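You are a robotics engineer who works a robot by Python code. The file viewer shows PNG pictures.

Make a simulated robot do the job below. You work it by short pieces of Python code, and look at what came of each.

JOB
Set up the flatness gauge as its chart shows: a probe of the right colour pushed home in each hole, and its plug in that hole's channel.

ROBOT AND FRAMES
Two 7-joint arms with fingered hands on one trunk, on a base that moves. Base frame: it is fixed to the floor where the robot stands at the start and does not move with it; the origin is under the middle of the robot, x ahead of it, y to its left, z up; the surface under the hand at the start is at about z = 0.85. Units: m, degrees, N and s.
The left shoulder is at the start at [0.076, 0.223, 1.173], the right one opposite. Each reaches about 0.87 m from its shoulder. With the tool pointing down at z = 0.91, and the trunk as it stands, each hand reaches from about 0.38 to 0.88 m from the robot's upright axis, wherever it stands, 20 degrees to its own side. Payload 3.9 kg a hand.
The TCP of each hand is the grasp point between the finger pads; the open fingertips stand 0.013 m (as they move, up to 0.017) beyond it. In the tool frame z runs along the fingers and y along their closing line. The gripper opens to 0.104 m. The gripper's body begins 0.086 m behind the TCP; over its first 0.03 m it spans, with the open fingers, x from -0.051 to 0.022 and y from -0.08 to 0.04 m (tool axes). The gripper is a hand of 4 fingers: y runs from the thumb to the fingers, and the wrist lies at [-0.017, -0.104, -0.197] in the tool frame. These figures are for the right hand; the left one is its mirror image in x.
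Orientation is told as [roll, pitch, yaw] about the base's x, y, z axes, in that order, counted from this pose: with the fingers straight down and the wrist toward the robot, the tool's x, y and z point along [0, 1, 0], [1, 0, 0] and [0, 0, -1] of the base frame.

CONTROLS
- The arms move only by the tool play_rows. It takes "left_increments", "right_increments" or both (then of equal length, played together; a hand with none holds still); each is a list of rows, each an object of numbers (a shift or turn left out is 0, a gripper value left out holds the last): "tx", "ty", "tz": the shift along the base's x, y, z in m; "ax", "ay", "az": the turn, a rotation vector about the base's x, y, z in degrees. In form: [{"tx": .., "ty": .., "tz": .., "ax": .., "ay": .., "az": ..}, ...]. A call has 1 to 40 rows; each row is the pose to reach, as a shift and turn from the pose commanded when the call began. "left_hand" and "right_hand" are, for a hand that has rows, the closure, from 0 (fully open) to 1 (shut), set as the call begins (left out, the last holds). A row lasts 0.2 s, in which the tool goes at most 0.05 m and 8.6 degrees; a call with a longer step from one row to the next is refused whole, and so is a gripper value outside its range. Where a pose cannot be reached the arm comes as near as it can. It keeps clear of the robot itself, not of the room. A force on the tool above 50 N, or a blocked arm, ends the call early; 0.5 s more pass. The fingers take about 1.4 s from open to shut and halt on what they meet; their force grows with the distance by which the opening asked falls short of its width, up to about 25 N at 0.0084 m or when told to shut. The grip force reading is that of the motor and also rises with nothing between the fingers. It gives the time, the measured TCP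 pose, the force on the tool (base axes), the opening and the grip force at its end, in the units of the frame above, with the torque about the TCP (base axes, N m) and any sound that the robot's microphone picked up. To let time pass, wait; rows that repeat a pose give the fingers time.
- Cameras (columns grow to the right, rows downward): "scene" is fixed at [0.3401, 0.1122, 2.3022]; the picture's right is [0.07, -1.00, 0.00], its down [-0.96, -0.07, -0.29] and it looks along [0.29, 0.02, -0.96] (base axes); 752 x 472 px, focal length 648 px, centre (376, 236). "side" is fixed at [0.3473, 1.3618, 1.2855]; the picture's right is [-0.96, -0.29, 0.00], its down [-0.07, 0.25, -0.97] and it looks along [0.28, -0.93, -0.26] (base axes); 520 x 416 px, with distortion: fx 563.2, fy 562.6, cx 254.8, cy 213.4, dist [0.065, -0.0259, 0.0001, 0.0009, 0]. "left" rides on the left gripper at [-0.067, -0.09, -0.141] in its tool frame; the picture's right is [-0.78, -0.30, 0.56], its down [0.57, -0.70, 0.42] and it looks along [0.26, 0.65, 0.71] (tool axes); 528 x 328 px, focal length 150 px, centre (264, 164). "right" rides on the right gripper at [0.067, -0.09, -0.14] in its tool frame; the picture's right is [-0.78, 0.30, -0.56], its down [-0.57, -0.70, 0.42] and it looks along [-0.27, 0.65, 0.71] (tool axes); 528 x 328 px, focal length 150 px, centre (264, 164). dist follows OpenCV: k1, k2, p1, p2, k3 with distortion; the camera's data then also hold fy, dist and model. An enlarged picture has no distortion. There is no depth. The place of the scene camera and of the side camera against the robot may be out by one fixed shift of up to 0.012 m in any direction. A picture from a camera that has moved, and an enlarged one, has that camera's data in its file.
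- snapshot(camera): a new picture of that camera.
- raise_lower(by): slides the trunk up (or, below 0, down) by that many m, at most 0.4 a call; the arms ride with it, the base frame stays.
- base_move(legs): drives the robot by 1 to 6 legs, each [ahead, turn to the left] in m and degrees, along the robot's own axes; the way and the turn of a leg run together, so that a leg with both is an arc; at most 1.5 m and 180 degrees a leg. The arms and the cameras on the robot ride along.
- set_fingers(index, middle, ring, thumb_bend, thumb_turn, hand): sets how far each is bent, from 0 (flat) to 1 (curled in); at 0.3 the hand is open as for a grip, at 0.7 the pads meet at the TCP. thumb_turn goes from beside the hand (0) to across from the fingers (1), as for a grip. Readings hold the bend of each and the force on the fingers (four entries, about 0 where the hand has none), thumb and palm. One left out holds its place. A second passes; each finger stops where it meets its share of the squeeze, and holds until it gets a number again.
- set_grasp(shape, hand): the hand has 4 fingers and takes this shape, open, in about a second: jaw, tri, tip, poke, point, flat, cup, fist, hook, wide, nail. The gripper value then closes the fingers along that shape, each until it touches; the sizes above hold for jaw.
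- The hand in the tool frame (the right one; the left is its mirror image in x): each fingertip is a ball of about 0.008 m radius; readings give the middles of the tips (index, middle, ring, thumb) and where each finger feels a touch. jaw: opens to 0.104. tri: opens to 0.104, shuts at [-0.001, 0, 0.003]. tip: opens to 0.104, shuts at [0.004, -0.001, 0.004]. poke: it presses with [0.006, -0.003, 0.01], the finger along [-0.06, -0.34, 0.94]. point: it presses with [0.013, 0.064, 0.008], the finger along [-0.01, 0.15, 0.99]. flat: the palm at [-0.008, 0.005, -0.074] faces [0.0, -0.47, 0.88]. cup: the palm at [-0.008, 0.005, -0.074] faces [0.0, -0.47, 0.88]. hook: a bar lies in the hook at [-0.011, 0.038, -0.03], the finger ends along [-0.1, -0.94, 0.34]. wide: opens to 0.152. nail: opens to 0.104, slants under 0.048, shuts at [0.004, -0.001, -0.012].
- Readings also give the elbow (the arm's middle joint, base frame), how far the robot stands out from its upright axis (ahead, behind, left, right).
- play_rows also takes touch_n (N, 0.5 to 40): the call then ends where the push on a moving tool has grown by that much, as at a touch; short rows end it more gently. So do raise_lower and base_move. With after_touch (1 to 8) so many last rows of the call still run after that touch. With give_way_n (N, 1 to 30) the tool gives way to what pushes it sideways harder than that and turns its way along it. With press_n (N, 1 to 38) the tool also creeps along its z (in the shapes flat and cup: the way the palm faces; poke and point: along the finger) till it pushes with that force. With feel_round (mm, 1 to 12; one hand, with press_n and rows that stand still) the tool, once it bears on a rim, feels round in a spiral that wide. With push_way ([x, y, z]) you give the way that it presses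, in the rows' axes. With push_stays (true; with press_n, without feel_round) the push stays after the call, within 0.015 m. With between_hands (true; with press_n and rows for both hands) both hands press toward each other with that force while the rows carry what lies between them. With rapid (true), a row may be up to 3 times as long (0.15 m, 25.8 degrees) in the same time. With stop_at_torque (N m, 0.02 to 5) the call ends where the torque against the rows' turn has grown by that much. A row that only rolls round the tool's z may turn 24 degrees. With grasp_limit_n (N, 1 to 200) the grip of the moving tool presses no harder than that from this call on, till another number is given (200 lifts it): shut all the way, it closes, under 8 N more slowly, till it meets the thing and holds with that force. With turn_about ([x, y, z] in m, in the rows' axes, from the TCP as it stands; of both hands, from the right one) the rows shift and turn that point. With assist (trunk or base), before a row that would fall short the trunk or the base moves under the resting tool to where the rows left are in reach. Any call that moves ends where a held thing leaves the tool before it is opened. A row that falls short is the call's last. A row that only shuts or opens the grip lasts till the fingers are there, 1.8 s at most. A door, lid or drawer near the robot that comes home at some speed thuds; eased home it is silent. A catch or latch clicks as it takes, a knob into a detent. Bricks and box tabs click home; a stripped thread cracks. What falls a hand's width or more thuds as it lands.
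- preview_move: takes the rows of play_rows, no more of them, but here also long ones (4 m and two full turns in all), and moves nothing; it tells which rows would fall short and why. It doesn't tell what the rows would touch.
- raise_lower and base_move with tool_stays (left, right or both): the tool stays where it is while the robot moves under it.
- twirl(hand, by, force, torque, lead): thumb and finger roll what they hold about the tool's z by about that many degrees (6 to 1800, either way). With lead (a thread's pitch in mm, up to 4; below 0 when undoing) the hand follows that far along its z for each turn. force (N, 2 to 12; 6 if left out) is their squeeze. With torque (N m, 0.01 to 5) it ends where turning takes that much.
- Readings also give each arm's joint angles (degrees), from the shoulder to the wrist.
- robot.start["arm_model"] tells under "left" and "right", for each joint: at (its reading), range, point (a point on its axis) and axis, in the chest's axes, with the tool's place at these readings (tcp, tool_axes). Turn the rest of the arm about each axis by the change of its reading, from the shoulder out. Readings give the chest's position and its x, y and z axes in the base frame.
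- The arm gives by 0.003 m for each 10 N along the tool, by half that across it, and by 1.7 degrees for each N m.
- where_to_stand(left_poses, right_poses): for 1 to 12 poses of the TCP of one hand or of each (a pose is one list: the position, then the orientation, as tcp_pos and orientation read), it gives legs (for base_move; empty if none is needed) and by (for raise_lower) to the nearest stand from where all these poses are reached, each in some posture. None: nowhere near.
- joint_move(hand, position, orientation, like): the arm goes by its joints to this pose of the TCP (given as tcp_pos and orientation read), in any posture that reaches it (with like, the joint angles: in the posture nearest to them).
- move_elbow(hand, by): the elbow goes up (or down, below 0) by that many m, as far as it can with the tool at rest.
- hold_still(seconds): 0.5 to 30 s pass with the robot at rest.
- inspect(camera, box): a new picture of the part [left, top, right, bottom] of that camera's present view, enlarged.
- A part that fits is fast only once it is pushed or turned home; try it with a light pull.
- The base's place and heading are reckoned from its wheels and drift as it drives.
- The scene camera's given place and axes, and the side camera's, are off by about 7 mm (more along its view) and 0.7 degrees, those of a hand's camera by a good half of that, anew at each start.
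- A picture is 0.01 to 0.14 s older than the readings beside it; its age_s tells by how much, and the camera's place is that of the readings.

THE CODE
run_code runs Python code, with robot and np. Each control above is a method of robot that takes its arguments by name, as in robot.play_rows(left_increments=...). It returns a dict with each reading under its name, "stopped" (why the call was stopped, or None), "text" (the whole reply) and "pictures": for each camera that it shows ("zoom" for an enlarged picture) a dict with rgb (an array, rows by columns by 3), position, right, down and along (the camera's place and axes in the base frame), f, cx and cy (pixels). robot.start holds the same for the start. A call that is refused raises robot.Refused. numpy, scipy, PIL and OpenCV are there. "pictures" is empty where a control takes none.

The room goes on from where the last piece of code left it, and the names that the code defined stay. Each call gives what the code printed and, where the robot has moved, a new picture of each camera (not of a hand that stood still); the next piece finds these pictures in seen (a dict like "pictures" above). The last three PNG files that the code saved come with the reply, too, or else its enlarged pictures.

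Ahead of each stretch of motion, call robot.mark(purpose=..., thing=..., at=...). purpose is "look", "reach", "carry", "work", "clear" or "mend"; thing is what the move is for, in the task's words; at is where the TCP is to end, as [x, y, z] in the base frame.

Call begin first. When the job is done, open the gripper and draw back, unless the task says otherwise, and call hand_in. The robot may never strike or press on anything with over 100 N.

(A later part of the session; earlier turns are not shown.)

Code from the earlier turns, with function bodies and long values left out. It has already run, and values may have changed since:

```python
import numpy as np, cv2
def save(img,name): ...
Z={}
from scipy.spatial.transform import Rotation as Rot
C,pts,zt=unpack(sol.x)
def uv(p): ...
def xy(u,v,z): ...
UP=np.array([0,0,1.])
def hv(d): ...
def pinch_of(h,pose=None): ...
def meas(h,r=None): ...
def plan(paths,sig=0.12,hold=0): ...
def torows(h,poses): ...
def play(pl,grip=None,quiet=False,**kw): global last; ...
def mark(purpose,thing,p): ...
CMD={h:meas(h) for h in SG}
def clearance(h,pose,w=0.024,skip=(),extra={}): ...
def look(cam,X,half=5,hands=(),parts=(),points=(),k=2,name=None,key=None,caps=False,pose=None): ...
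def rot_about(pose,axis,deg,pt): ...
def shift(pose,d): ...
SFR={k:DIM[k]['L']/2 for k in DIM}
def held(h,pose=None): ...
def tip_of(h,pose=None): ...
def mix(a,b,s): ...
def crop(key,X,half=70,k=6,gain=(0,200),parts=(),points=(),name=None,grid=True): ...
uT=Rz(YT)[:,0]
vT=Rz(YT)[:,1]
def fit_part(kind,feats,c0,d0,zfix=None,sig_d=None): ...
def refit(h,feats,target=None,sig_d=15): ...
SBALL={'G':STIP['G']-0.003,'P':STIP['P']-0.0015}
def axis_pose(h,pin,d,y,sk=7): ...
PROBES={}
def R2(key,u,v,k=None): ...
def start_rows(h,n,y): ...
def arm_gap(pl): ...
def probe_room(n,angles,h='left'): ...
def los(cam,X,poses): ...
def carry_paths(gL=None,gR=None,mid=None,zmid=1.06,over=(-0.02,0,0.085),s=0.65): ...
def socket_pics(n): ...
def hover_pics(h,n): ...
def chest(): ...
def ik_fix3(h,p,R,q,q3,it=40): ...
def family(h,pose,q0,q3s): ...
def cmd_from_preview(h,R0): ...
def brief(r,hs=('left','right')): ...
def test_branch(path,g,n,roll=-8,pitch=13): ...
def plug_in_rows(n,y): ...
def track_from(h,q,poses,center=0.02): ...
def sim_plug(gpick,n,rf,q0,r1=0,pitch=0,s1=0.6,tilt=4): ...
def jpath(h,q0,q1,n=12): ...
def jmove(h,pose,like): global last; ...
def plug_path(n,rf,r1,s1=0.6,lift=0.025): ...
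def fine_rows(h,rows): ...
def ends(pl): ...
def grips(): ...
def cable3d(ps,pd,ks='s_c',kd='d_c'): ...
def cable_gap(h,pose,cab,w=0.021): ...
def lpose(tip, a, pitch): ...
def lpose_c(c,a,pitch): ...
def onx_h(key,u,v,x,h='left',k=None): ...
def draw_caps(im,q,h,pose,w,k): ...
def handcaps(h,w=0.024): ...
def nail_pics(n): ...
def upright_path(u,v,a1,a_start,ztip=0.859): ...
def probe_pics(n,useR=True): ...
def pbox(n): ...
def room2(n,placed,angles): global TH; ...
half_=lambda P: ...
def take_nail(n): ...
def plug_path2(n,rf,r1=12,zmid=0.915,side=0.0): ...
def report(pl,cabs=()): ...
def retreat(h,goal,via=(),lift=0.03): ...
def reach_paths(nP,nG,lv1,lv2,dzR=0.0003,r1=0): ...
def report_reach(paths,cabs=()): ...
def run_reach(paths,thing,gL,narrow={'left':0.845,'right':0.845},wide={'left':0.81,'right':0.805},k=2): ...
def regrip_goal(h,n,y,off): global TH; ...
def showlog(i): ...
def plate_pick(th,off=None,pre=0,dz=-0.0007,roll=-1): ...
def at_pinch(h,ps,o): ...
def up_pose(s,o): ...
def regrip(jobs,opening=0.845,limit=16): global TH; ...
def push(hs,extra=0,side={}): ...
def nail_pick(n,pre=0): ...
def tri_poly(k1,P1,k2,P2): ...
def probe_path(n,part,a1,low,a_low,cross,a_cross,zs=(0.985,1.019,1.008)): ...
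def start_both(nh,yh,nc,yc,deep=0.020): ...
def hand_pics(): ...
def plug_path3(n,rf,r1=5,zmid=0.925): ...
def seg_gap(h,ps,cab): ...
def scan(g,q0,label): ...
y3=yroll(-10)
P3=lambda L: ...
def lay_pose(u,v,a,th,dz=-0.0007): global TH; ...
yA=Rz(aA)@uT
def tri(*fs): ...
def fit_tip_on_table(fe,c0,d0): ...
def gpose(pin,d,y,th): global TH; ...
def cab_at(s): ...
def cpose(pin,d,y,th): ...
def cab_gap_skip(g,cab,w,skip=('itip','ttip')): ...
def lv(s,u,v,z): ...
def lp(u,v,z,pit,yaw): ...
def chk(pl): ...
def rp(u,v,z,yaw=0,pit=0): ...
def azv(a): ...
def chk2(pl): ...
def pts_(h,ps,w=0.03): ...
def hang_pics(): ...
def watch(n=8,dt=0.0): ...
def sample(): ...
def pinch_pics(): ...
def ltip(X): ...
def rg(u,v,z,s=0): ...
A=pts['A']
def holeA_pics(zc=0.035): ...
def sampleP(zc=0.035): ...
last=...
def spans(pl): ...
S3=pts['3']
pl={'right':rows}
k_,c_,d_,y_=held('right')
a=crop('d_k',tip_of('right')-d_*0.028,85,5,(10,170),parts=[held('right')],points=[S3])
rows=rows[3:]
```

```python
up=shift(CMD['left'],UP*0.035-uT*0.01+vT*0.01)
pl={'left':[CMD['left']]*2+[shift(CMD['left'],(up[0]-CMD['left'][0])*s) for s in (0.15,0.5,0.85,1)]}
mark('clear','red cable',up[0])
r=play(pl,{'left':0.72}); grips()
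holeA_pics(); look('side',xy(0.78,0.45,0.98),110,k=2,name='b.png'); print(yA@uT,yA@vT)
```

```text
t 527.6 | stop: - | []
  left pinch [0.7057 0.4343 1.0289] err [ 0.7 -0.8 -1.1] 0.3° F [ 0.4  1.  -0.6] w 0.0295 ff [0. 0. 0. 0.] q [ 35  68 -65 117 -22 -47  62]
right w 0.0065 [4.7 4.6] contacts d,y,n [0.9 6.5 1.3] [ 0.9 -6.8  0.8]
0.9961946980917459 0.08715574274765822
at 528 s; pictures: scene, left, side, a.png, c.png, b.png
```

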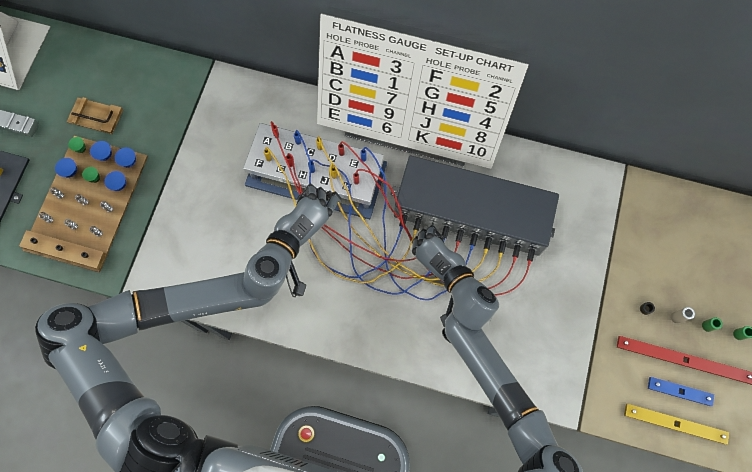

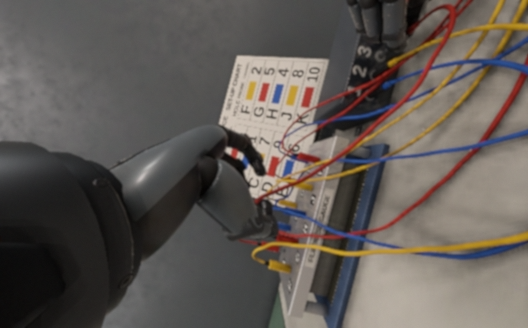

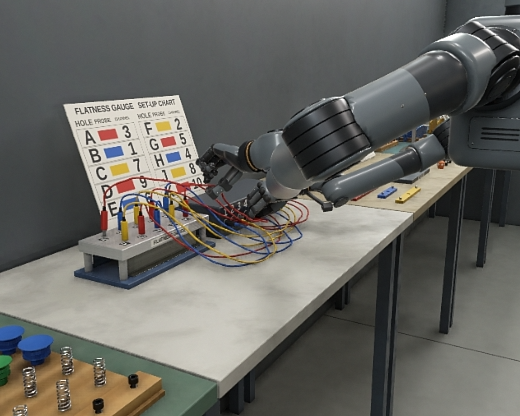

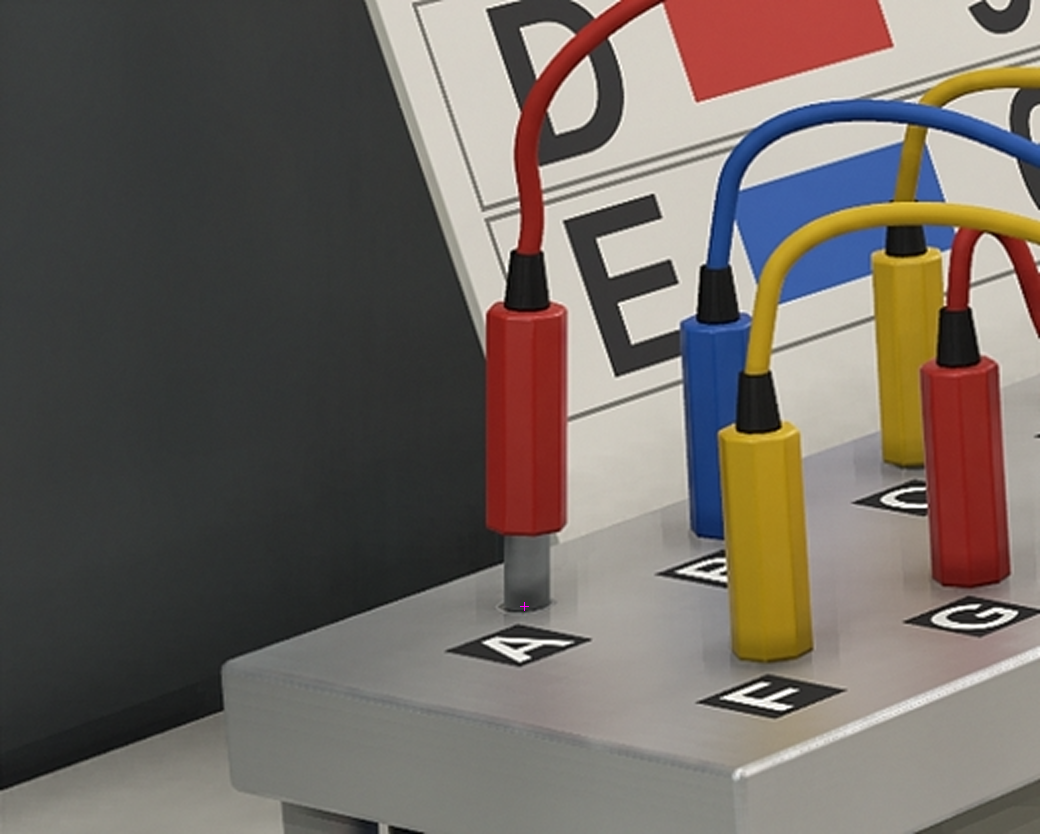

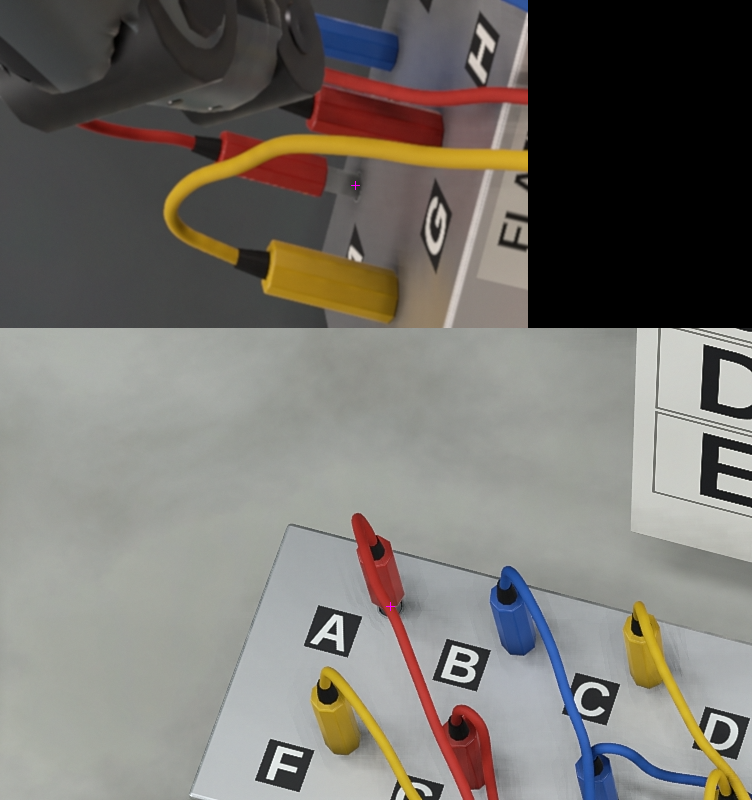

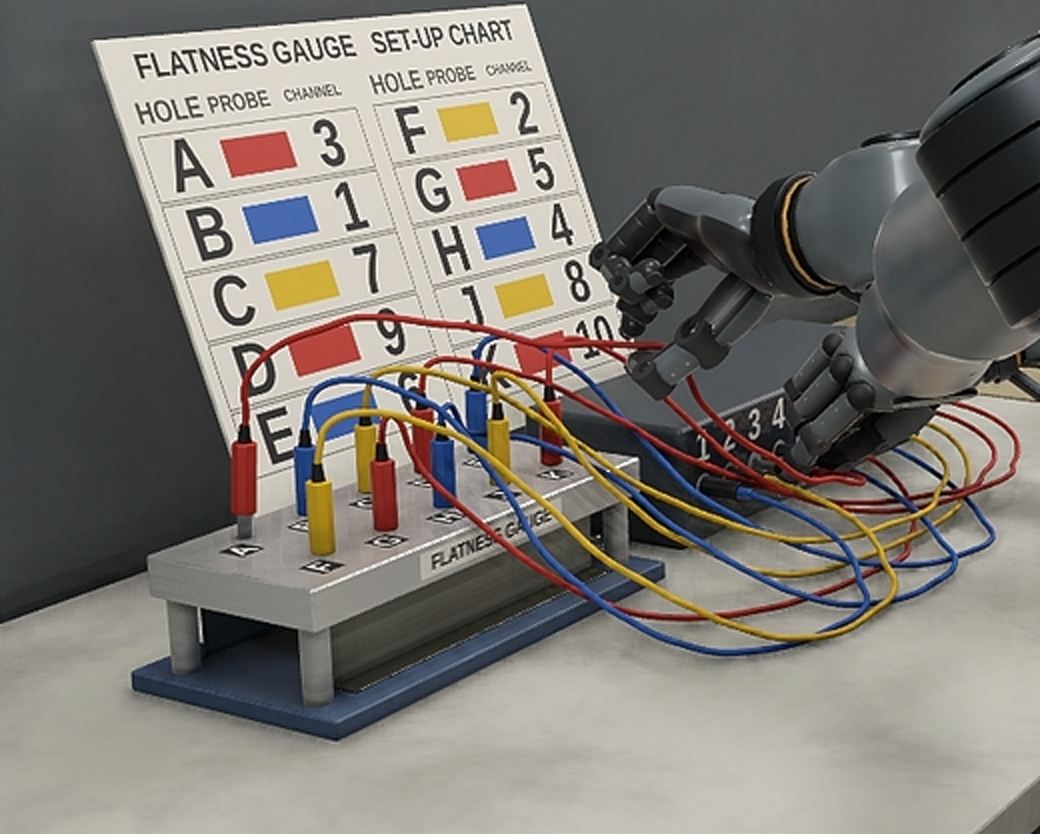

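```python
m=meas('left'); tt=m[0]+m[1]@np.array(last['left_fingertips'][3]); ti=m[0]+m[1]@np.array(last['left_fingertips'][0])
print('thumb tip',np.round(uv(tt),4),'index tip',np.round(uv(ti),4))
for n,a,b,r_ in handcaps('left',0.03):
    if n in('ttip','thumb','itip'): print(n,np.round(uv(m[0]+m[1]@a),3),np.round(uv(m[0]+m[1]@b),3))
look('side',[tt],10,k=2,name='a.png',key='s1',points=[tt]); look('left',[tt],30,k=2,name='b.png',key='l1',hands=['left']); look('right',[tt],20,k=2,name='c.png',key='r1',points=[tt,ti]);
```

```text
thumb tip [0.6916 0.4507 1.0212] index tip [0.7196 0.4169 1.0349]
itip [0.727 0.404 1.046] [0.72  0.417 1.035]
thumb [0.636 0.43  1.072] [0.648 0.457 1.042]
thumb [0.648 0.457 1.042] [0.675 0.463 1.021]
ttip [0.675 0.463 1.021] [0.692 0.45  1.022]
at 528 s; pictures: a.png, b.png, c.png
```

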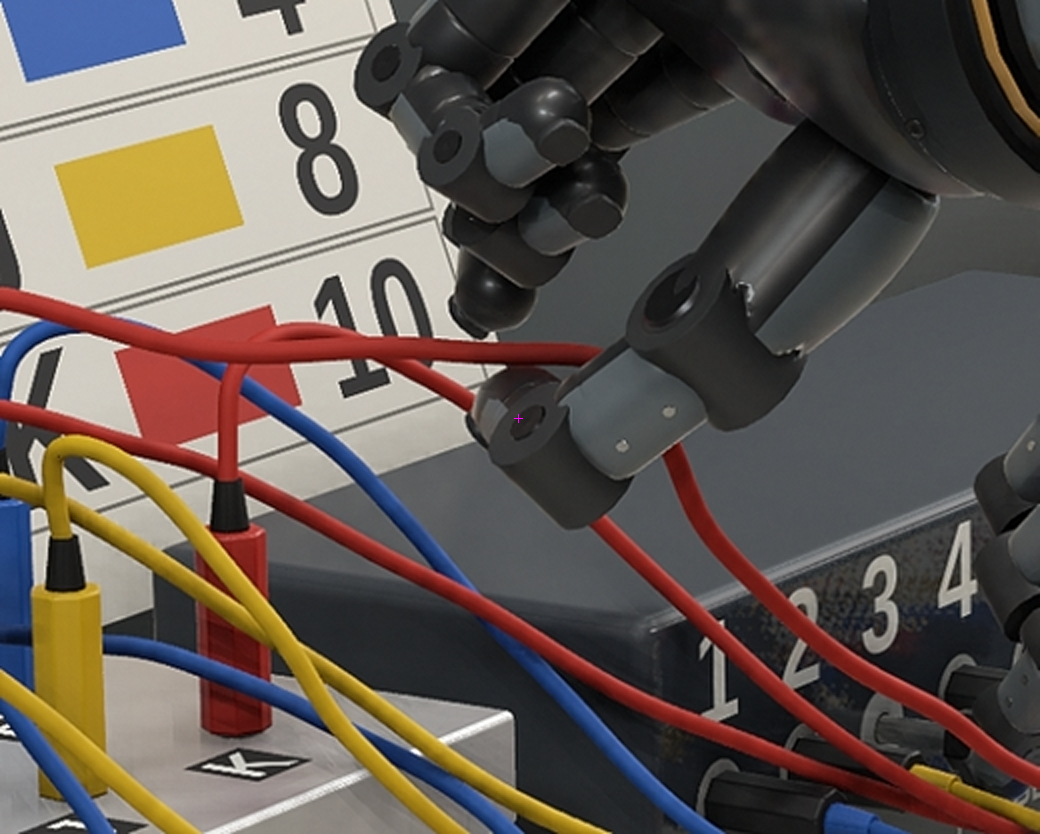

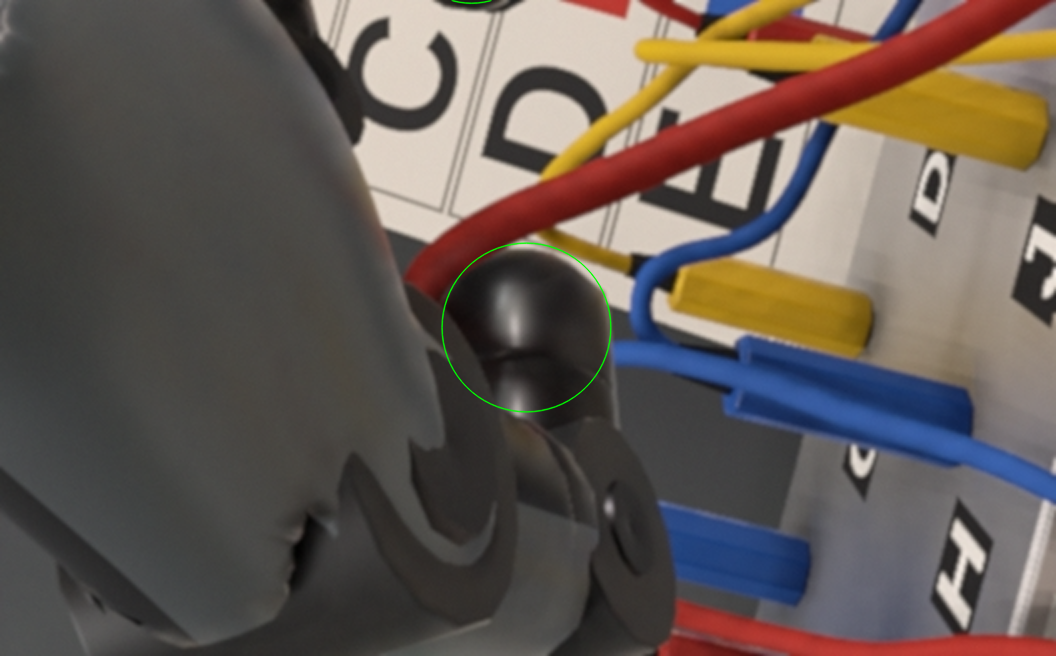

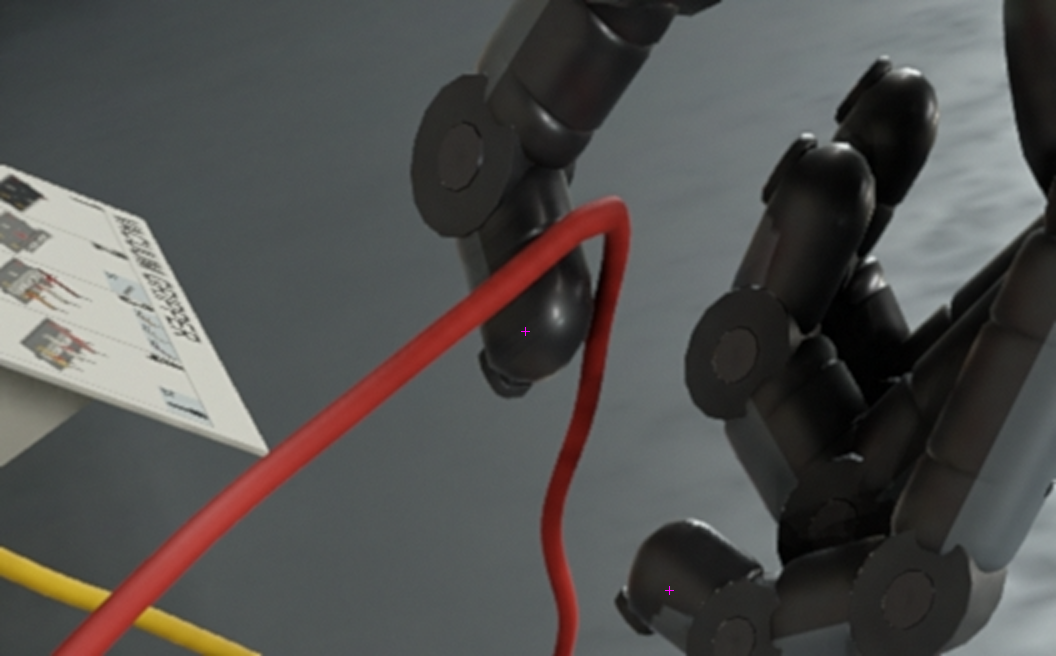

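```python
Lc=CMD['left']
def tipped(ang,dp):
    ps=rot_about(Lc,azv(45),ang,tt); return shift(ps,dp)
for ang in (40,-40):
    ps=tipped(ang,np.zeros(3)); hc={n:(a,b) for n,a,b,r_ in handcaps('left',0.03)}
    a,b=hc['ttip']; v=ps[1]@(b-a); print(ang,'thumb distal elev',np.round(np.degrees(np.arcsin(v[2]/np.linalg.norm(v)))))
g=tipped(42,-UP*0.006-vT*0.012+uT*0.0)
pl=plan({'left':[(*g,0.12,36)]},hold=1); chk2(pl)
for n,a,b,r_ in handcaps('left',0.04): print(n,np.round(uv(g[0]+g[1]@a),3),np.round(uv(g[0]+g[1]@b),3),r_)
print(clearance('left',g,0.04,extra=PROBES))
```

```text
40 thumb distal elev -36.0
-40 thumb distal elev 43.0
left 10 rows; least clearance {}
axis gap between arms min 0.270 at row 8 {'left': 'err 0.0000 margin 25', 'right': 'err 0.0000 margin 56'}
left [[39, 68, -67, 118, -15, -50, 55, 0], [62, 57, -78, 112, 29, -74, 20, 0]]
every row is in reach
idx [0.701 0.358 1.039] [0.733 0.367 1.005] 0.009
idx [0.733 0.367 1.005] [0.732 0.388 0.995] 0.008
itip [0.732 0.388 0.995] [0.722 0.403 0.996] 0.0072
idip [0.734 0.389 0.997] [0.73  0.386 0.993] 0.0065
thumb [0.665 0.39  1.071] [0.662 0.43  1.056] 0.015
thumb [0.662 0.43  1.056] [0.675 0.45  1.032] 0.008
ttip [0.675 0.45  1.032] [0.689 0.441 1.019] 0.008
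tip_ip [0.677 0.452 1.034] [0.672 0.449 1.029] 0.009
mr [0.719 0.368 1.052] [0.729 0.401 1.022] 0.0105
mr [0.729 0.401 1.022] [0.71  0.417 1.031] 0.0105
mr [0.71  0.417 1.031] [0.702 0.409 1.043] 0.008
mr [0.729 0.376 1.069] [0.739 0.408 1.04 ] 0.0105
mr [0.739 0.408 1.04 ] [0.718 0.422 1.051] 0.0105
mr [0.718 0.422 1.051] [0.71  0.413 1.064] 0.008
palm [0.695 0.36  1.052] [0.651 0.372 1.089] 0.017
palm [0.708 0.368 1.066] [0.661 0.379 1.1  ] 0.017
palm [0.721 0.377 1.079] [0.672 0.386 1.111] 0.017
wrist [0.644 0.389 1.121] [0.589 0.378 1.18 ] 0.042
cam [0.563 0.371 1.081] [0.55  0.369 1.091] 0.022
{}
at 528 s; pictures: scene, side
```

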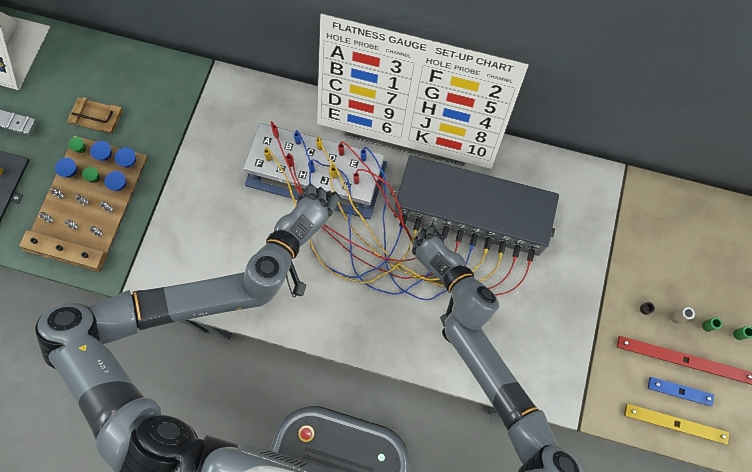

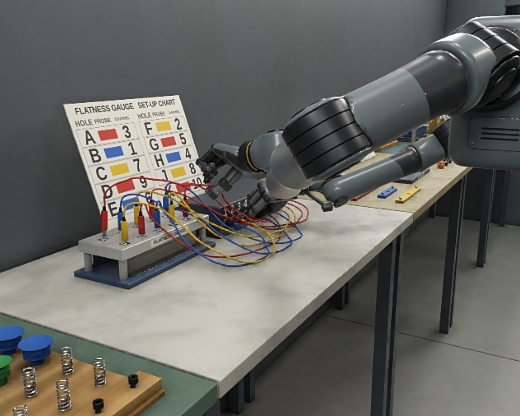

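```python
g=tipped(20,-UP*0.008-vT*0.014)
pl=plan({'left':[(*g,0.12,30)]},hold=1); chk2(pl); print(clearance('left',g,0.07,extra=PROBES))
mark('clear','red cable',g[0])
r=play(pl,{'left':0.35}); grips()
look('side',[A+UP*0.035],10,k=2,name='a.png',key='s2',points=[A]); look('side',xy(0.76,0.43,0.98),90,k=2,name='b.png'); look('right',[tt],60,k=2,name='c.png',key='r1');
```

```text
left 7 rows; least clearance {}
axis gap between arms min 0.268 at row 5 {'left': 'err 0.0000 margin 26', 'right': 'err 0.0000 margin 56'}
left [[50, 64, -73, 117, 5, -60, 38, 0]]
every row is in reach
{}
t 529.1 | stop: - | []
  left pinch [0.7053 0.4197 1.0158] err [-0.9 -0.1  1.4] 0.1° F [-0.1 -0.1 -0.3] w 0.0673 ff [0.  0.  0.  0.1] q [ 50  64 -74 118   6 -60  39]
right w 0.0065 [4.6 4.5] contacts d,y,n [-0.2  6.3  0.8] [ 0.2 -6.6  1.5]
at 529 s; pictures: scene, left, side, a.png, b.png, c.png
```

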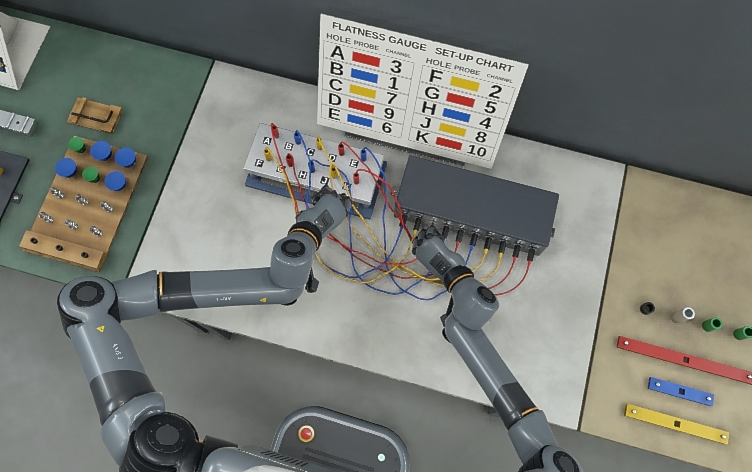

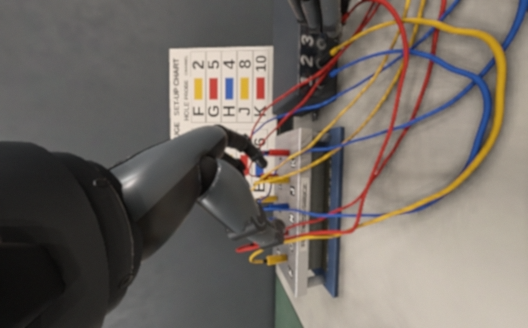

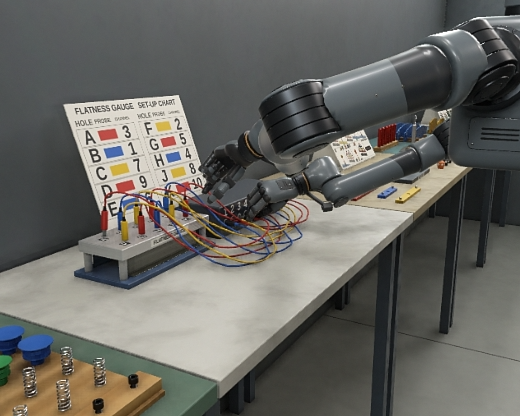

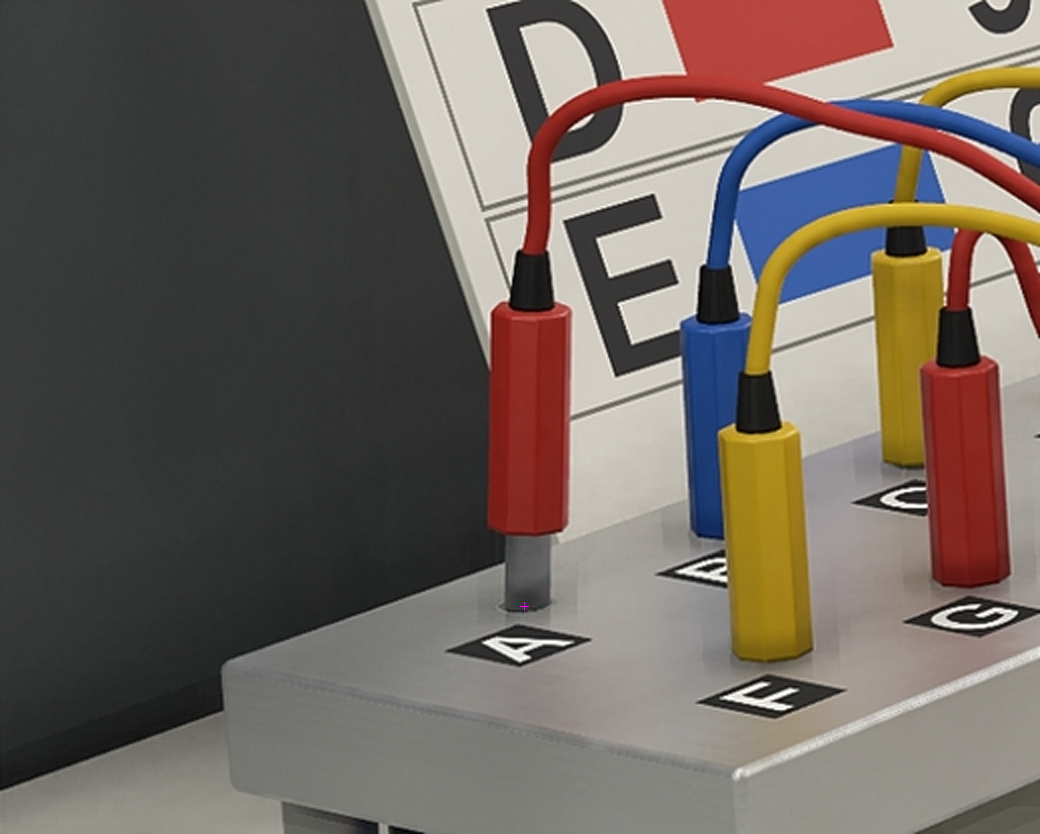

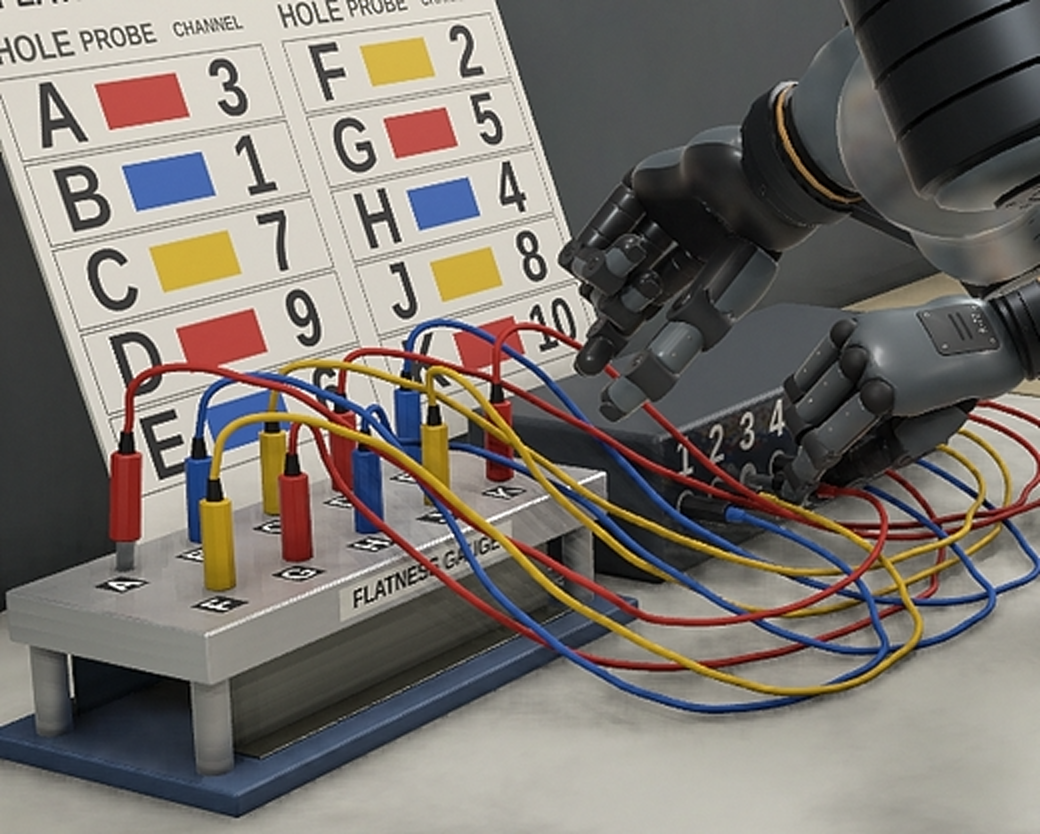

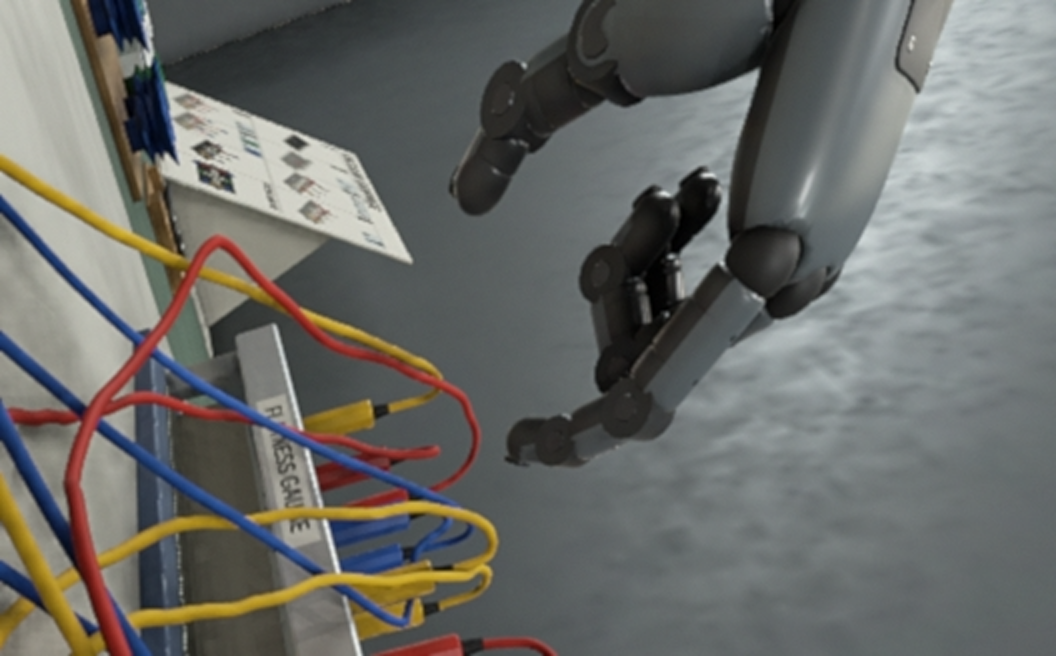

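```python
look('scene',[A+UP*0.04],5,key='d2',k=2); a=crop('d2',A+UP*0.045,50,8,(10,220),points=[A]); save(a,'a.png')
look('side',[A+UP*0.03],5,key='s2',k=2); b=crop('s2',A+UP*0.033,110,4,(10,220),points=[A]); save(b,'b.png')
look('scene',xy(0.82,0.55,0.99),45,key='d3',k=1,name='c.png'); Z['d3']['k']=1
```

```text
at 529 s; pictures: a.png, b.png, c.png
```

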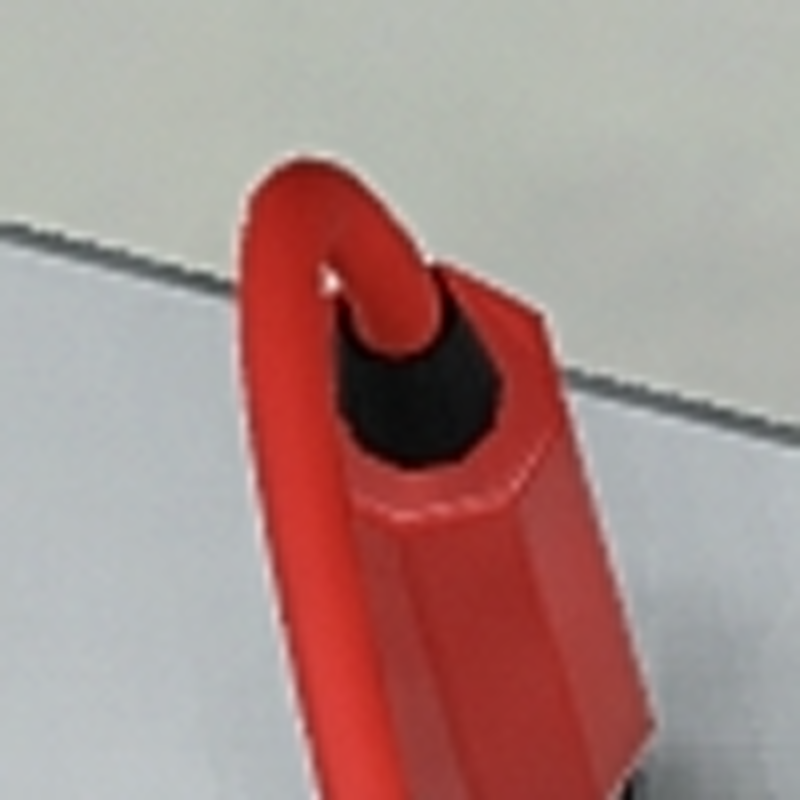

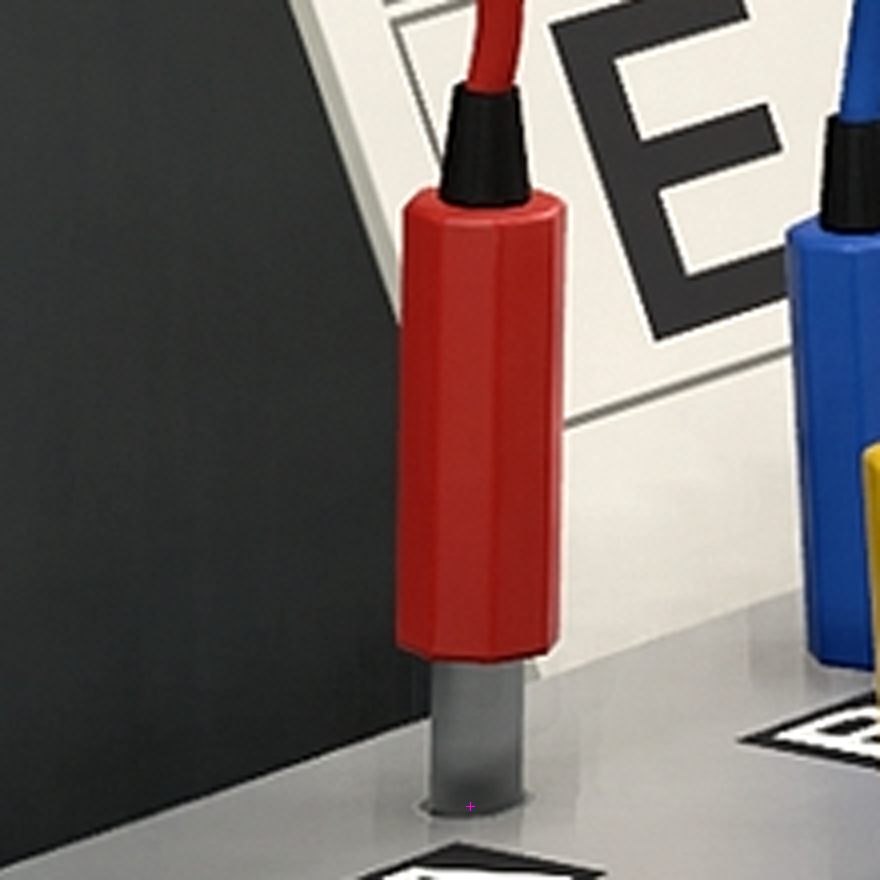

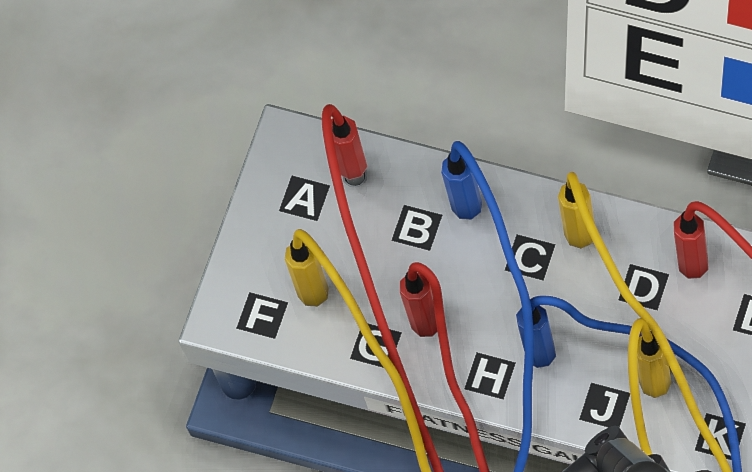

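```python
feats=[('s2c',485,203,-SFR['P']),('s2c',478,648,SFR['P']),('s2c',477,800,None),('d2c',421,390,-SFR['P'])]
cP,dP,e=fit_part('P',feats,A+UP*0.033,-UP,sig_d=4)
# add hole constraint
topP,e2=tri(('s2c',485,203),('d2c',421,390)); print('top-A',np.round(uv(topP-A)*1000,1),e2,'fit c',np.round(uv(cP-A)*1000,1),np.round(np.degrees(uv(dP)),1),e)
V=[]
for px in [(441,262),(543,316),(564,418),(516,503),(400,530)]:
    o,w=R2('d2c',*px); V.append(uv(o+w*((topP[2]-0.001-o[2])/w[2])-topP))
V=np.array(V); a=np.degrees(np.arctan2(V[:,1],V[:,0])); print(np.round(a),np.round(np.hypot(V[:,0],V[:,1])*1000,1))
vz=np.degrees(np.angle(np.exp(1j*np.radians(a*8)).mean()))/8; print('flat az',vz+22.5,vz-22.5)
look('side',xy(0.82,0.56,0.99),25,k=2,name='a.png',key='s3')
print({k:np.round(v,3).tolist() for k,v in PROBES.items() if k in('prF','prB','prG')})
gapA=(topP-A)@UP-0.0385; print('gap',gapA)
for a_ in (-5,5,12,20,28):
    TH=53; g=axis_pose('left',A+UP*(gapA+0.029),-UP,azv(a_)); TH=45
    t=track_from('left',last['left_joint angles'],[mix(CMD['left'],g,s) for s in np.linspace(0,1,40)],0.0)[-1]
    print(a_,np.round(t).astype(int),clearance('left',g,0.026,extra=PROBES),clearance('left',shift(g,-UP*0.018),0.008,extra=PROBES))
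```

```text
top-A [-3.4 -3.6 54.3] [np.float64(0.2), np.float64(0.2)] fit c [-3.4 -1.2 34.7] [ -0.4   6.7 -56.9] [0.4 0.4 0.  0.3]
[  13.  -34.  -81. -123. -172.] [7.3 6.9 6.5 6.7 6.5]
flat az 33.0802069970472 -11.919793002952805
{'prG': [[0.805, 0.528, 0.93], [0.816, 0.539, 0.978]], 'prF': [[0.805, 0.58, 0.93], [0.816, 0.591, 0.978]], 'prB': [[0.863, 0.528, 0.93], [0.874, 0.539, 0.978]]}
gap 0.015753209831515493
-5 [ 67  36 -44  21  92 -57  11   3] {'prF': (6, 'tip_ip')} {'plate': (8, 'mr'), 'prF': (12, 'tip_ip')}
5 [ 58  47 -50  48  85 -49  39   0] {'prF': (5, 'tip_ip')} {'plate': (8, 'mr'), 'prF': (10, 'thumb')}
12 [ 54  49 -49  56  75 -48  54   0] {'prF': (5, 'tip_ip')} {'plate': (8, 'mr'), 'prF': (8, 'thumb')}
20 [ 50  49 -47  62  64 -48  70   0] {'prF': (7, 'tip_ip')} {'plate': (8, 'mr'), 'prF': (7, 'thumb')}
28 [ 47  48 -44  65  53 -51  83   0] {'prF': (11, 'tip_ip')} {'plate': (8, 'mr'), 'prF': (7, 'thumb')}
at 529 s; pictures: a.png
```

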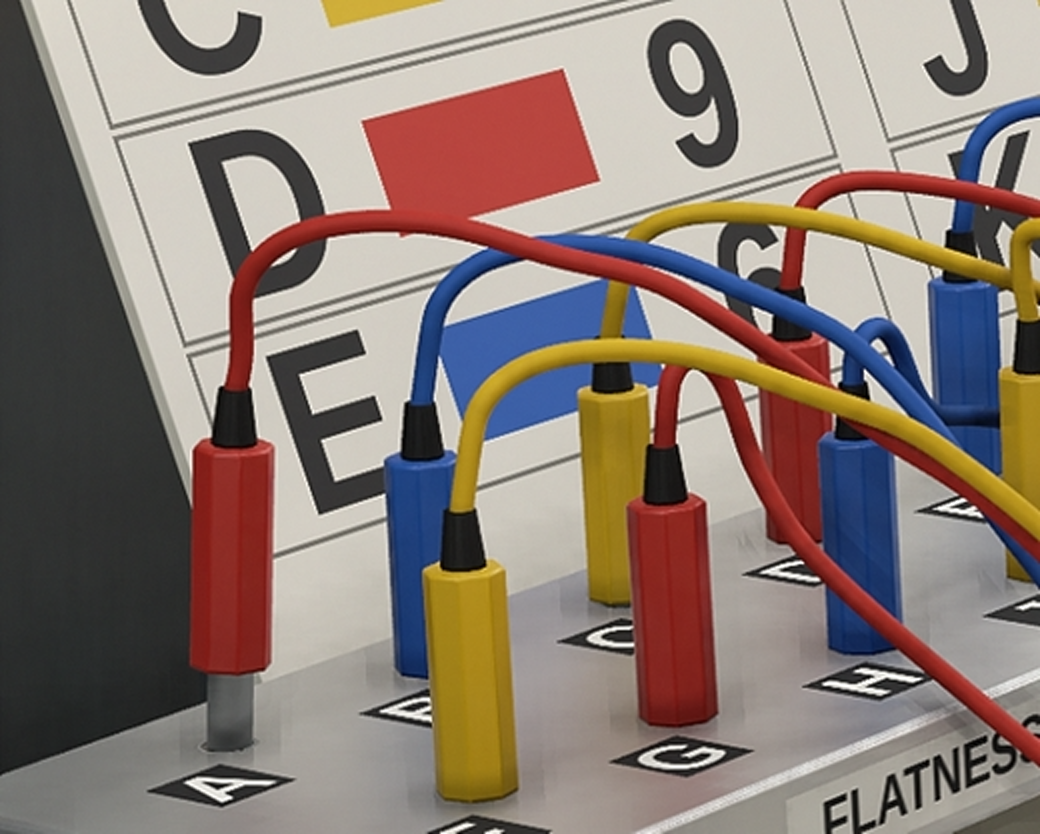

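```python
cabA=tri_poly('s3',[(237,390),(241,300),(262,255),(310,228),(390,219),(470,232),(560,255),(650,278),(720,315),(800,370)],'d3',[(341,124),(334,110),(329,108),(328,125),(333,160),(341,200),(352,243),(366,283),(382,328),(400,378),(418,425)])
cabF=tri_poly('s3',[(463,510),(470,440),(490,395),(540,362),(630,350),(720,365),(800,392),(880,420)],'d3',[(299,245),(299,234),(305,234),(322,255),(345,295),(368,338),(393,368),(408,400),(420,450)])
print(np.round([uv(p) for p in cabA],3)); print(np.round([uv(p) for p in cabF],3))
def dens(P,n=60):
    t=np.linspace(0,len(P)-1,n); return np.stack([np.interp(t,np.arange(len(P)),P[:,j]) for j in range(3)],1)
def cab_gap(ps,w,C):
    return min((round(float(np.linalg.norm(C[:,None]-(ps[0]+(a+np.linspace(0,1,6)[:,None]*(b-a))@ps[1].T)[None],axis=2).min()-r_-0.002)*1000),n) for n,a,b,r_ in handcaps('left',w))
gapA=0.015
for a_ in (-5,0,5,12,20,25,30):
    TH=53; g=axis_pose('left',A+UP*(gapA+0.029),-UP,azv(a_)); TH=45
    print(a_,'A',cab_gap(g,0.024,dens(cabA)),'F',cab_gap(g,0.024,dens(cabF)),'F pushed',cab_gap(shift(g,-UP*0.018),0.008,dens(cabF)),robot.preview_move(left_increments=torows('left',[mix(CMD['left'],g,0.5),g,shift(g,-UP*0.024)]))['text'].split('\n')[0])
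```

```text
[[0.865 0.58  0.994]
 [0.862 0.58  1.011]
 [0.858 0.579 1.019]
 [0.849 0.576 1.024]
 [0.837 0.57  1.026]
 [0.824 0.563 1.023]
 [0.811 0.556 1.019]
 [0.799 0.548 1.015]
 [0.789 0.541 1.008]
 [0.779 0.533 0.998]]
[[0.815 0.579 0.979]
 [0.812 0.58  0.992]
 [0.809 0.577 1.   ]
 [0.804 0.57  1.005]
 [0.794 0.559 1.005]
 [0.784 0.548 1.002]
 [0.774 0.539 0.996]
 [0.767 0.527 0.989]]
-5 A (13, 'ttip') F (9, 'tip_ip') F pushed (17, 'thumb') left hand would fall short: row 3 (row 3: the arm is stretched; short by 0.018 m and 1.0 degrees; the last pose is in reach with the trunk moved by -0.05 m; with assist the robot looks for a place from which the rows are in reach)
0 A (13, 'ttip') F (7, 'tip_ip') F pushed (14, 'thumb') every row is in reach
5 A (12, 'ttip') F (5, 'tip_ip') F pushed (10, 'thumb') every row is in reach
12 A (12, 'thumb') F (4, 'tip_ip') F pushed (6, 'thumb') every row is in reach
20 A (7, 'thumb') F (6, 'tip_ip') F pushed (1, 'thumb') every row is in reach
25 A (4, 'thumb') F (5, 'thumb') F pushed (-1, 'thumb') every row is in reach
30 A (0, 'thumb') F (5, 'thumb') F pushed (-2, 'thumb') every row is in reach
at 529 s; pictures: scene, side
```

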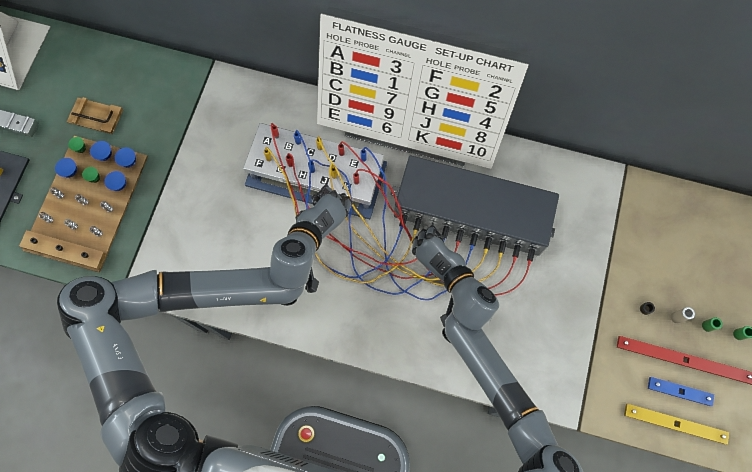

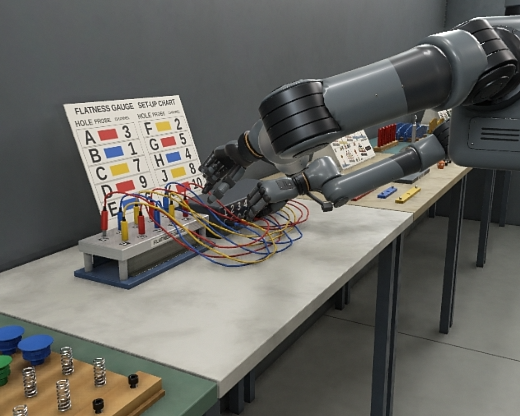

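```python
for nm,s_,d_ in (('F',(464,568),(299,256)),('B',(421,459),(457,168)),('A',(232,447),(341,130))):
    X,e=tri(('s3',*s_),('d3',*d_)); print(nm,np.round(uv(X-pts[nm])*1000,1),e)
aA=24; yA=azv(aA); nL=azv(aA+90)
lean=xy(-0.0028,-0.0029,0)
axisA=(A-(A+lean+UP*0.044)); axisA/=np.linalg.norm(axisA)
TH=53; gA=axis_pose('left',A+UP*(gapA+0.029)+lean*0.8,-UP,yA); TH=45
pre=shift(gA,azv(100)*0.028+UP*0.006)
w1=at_pinch('left',mix(CMD['left'],gA,0.2),xy(0.715,0.48,1.075))
w2=at_pinch('left',mix(CMD['left'],gA,0.6),xy(0.78,0.61,1.075))
w3=at_pinch('left',mix(CMD['left'],gA,0.92),xy(0.848,0.655,1.02))
wL=[(*w1,0.14,36),(*w2,0.16,36),(*w3,0.14,36),(*pre,0.07)]
pl=plan({'left':wL},hold=0); chk2(pl)
PA={'prA':([0.858,0.574,0.93],[0.874,0.590,0.995])}
print([ (cab_gap(p,0.03,dens(cabA))[0],cab_gap(p,0.03,dens(cabF))[0]) for p in pl['left']])
print([ (cab_gap(p,0.026,dens(cabA)),cab_gap(p,0.026,dens(cabF)),clearance('left',p,0.026,extra=PROBES)) for p in [mix(pre,gA,s) for s in (0,0.3,0.6,1)]])
```

```text
F [-0.3 -0.5 40.5] [np.float64(0.2), np.float64(0.2)]
B [-0.7 -0.5 40. ] [np.float64(0.3), np.float64(0.3)]
A [-3.5 -3.3 54.1] [np.float64(0.1), np.float64(0.1)]
left 22 rows; least clearance {'prF': (10, 'tip_ip', 21)}
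axis gap between arms min 0.271 at row 0 {'left': 'err 0.0000 margin 23', 'right': 'err 0.0000 margin 56'}
left [[48, 77, -60, 118, 29, -56, 53, 0], [49, 70, -52, 84, 62, -48, 65, 0], [51, 55, -53, 65, 66, -46, 77, 0]]
every row is in reach
[(120, 109), (114, 104), (108, 101), (103, 100), (94, 94), (81, 85), (69, 75), (60, 68), (57, 65), (58, 67), (61, 70), (59, 70), (57, 64), (59, 60), (62, 59), (60, 55), (52, 47), (42, 35), (34, 24), (27, 14), (22, 8), (21, 8)]
[((21, 'ttip'), (9, 'tip_ip'), {'prF': (7, 'tip_ip')}), ((16, 'ttip'), (4, 'tip_ip'), {'prF': (5, 'tip_ip')}), ((13, 'thumb'), (2, 'tip_ip'), {'prF': (4, 'tip_ip')}), ((3, 'thumb'), (3, 'thumb'), {'prF': (8, 'tip_ip')})]
at 529 s; pictures: scene, side
```

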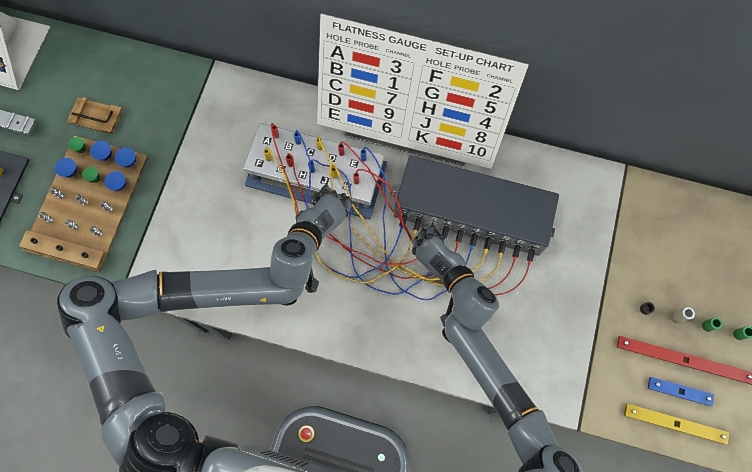

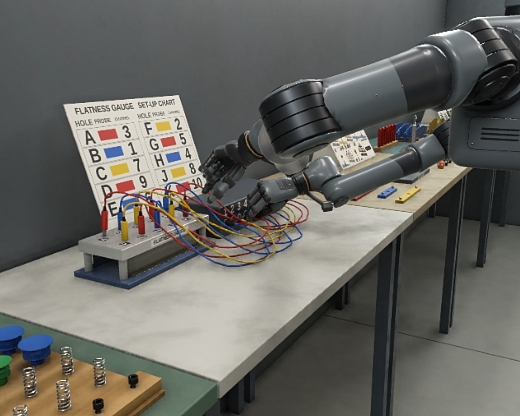

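```python
gapA=0.014; lean=xy(-0.0024,-0.0023,0)
TH=53; gA=axis_pose('left',A+UP*(gapA+0.029)+lean*0.9,-UP,yA); TH=45
pre=shift(gA,azv(98)*0.024+UP*0.005)
wL=[(*w1,0.14,36),(*w2,0.16,36),(*w3,0.14,36),(*pre,0.07)]
pl=plan({'left':wL})
mark('reach','red probe in hole A',gA[0])
r=play(pl,{'left':0.78}); grips()
def gripA_pics():
    o=pinch_of('left',meas('left'))[0]; t=A+UP*0.0541+xy(-0.003,-0.0028,0)
    look('side',[A+UP*0.04],10,k=2,name='a.png',key='s2',points=[A,o]); look('left',[(o+t)/2],22,k=2,name='b.png',key='l2',hands=['left'],points=[A,o,t])
    look('scene',[A+UP*0.04],10,k=1,name='c.png',key='d2',points=[A,o]); Z['d2']['k']=1
gripA_pics()
```

```text
t 533.9 | stop: - | []
  left pinch [0.8626 0.6073 0.9772] err [-0.8  0.5 -1. ] 0.2° F [ 0.3 -0.1  0.4] w 0.0231 ff [0.2 0.1 0.1 0. ] q [ 51  54 -52  65  65 -46  77]
right w 0.0049 [4.8 4.6] contacts d,y,n [0.4 6.8 0.9] [ 0.8 -6.2  0.5]
at 534 s; pictures: scene, left, side, a.png, b.png, c.png
```

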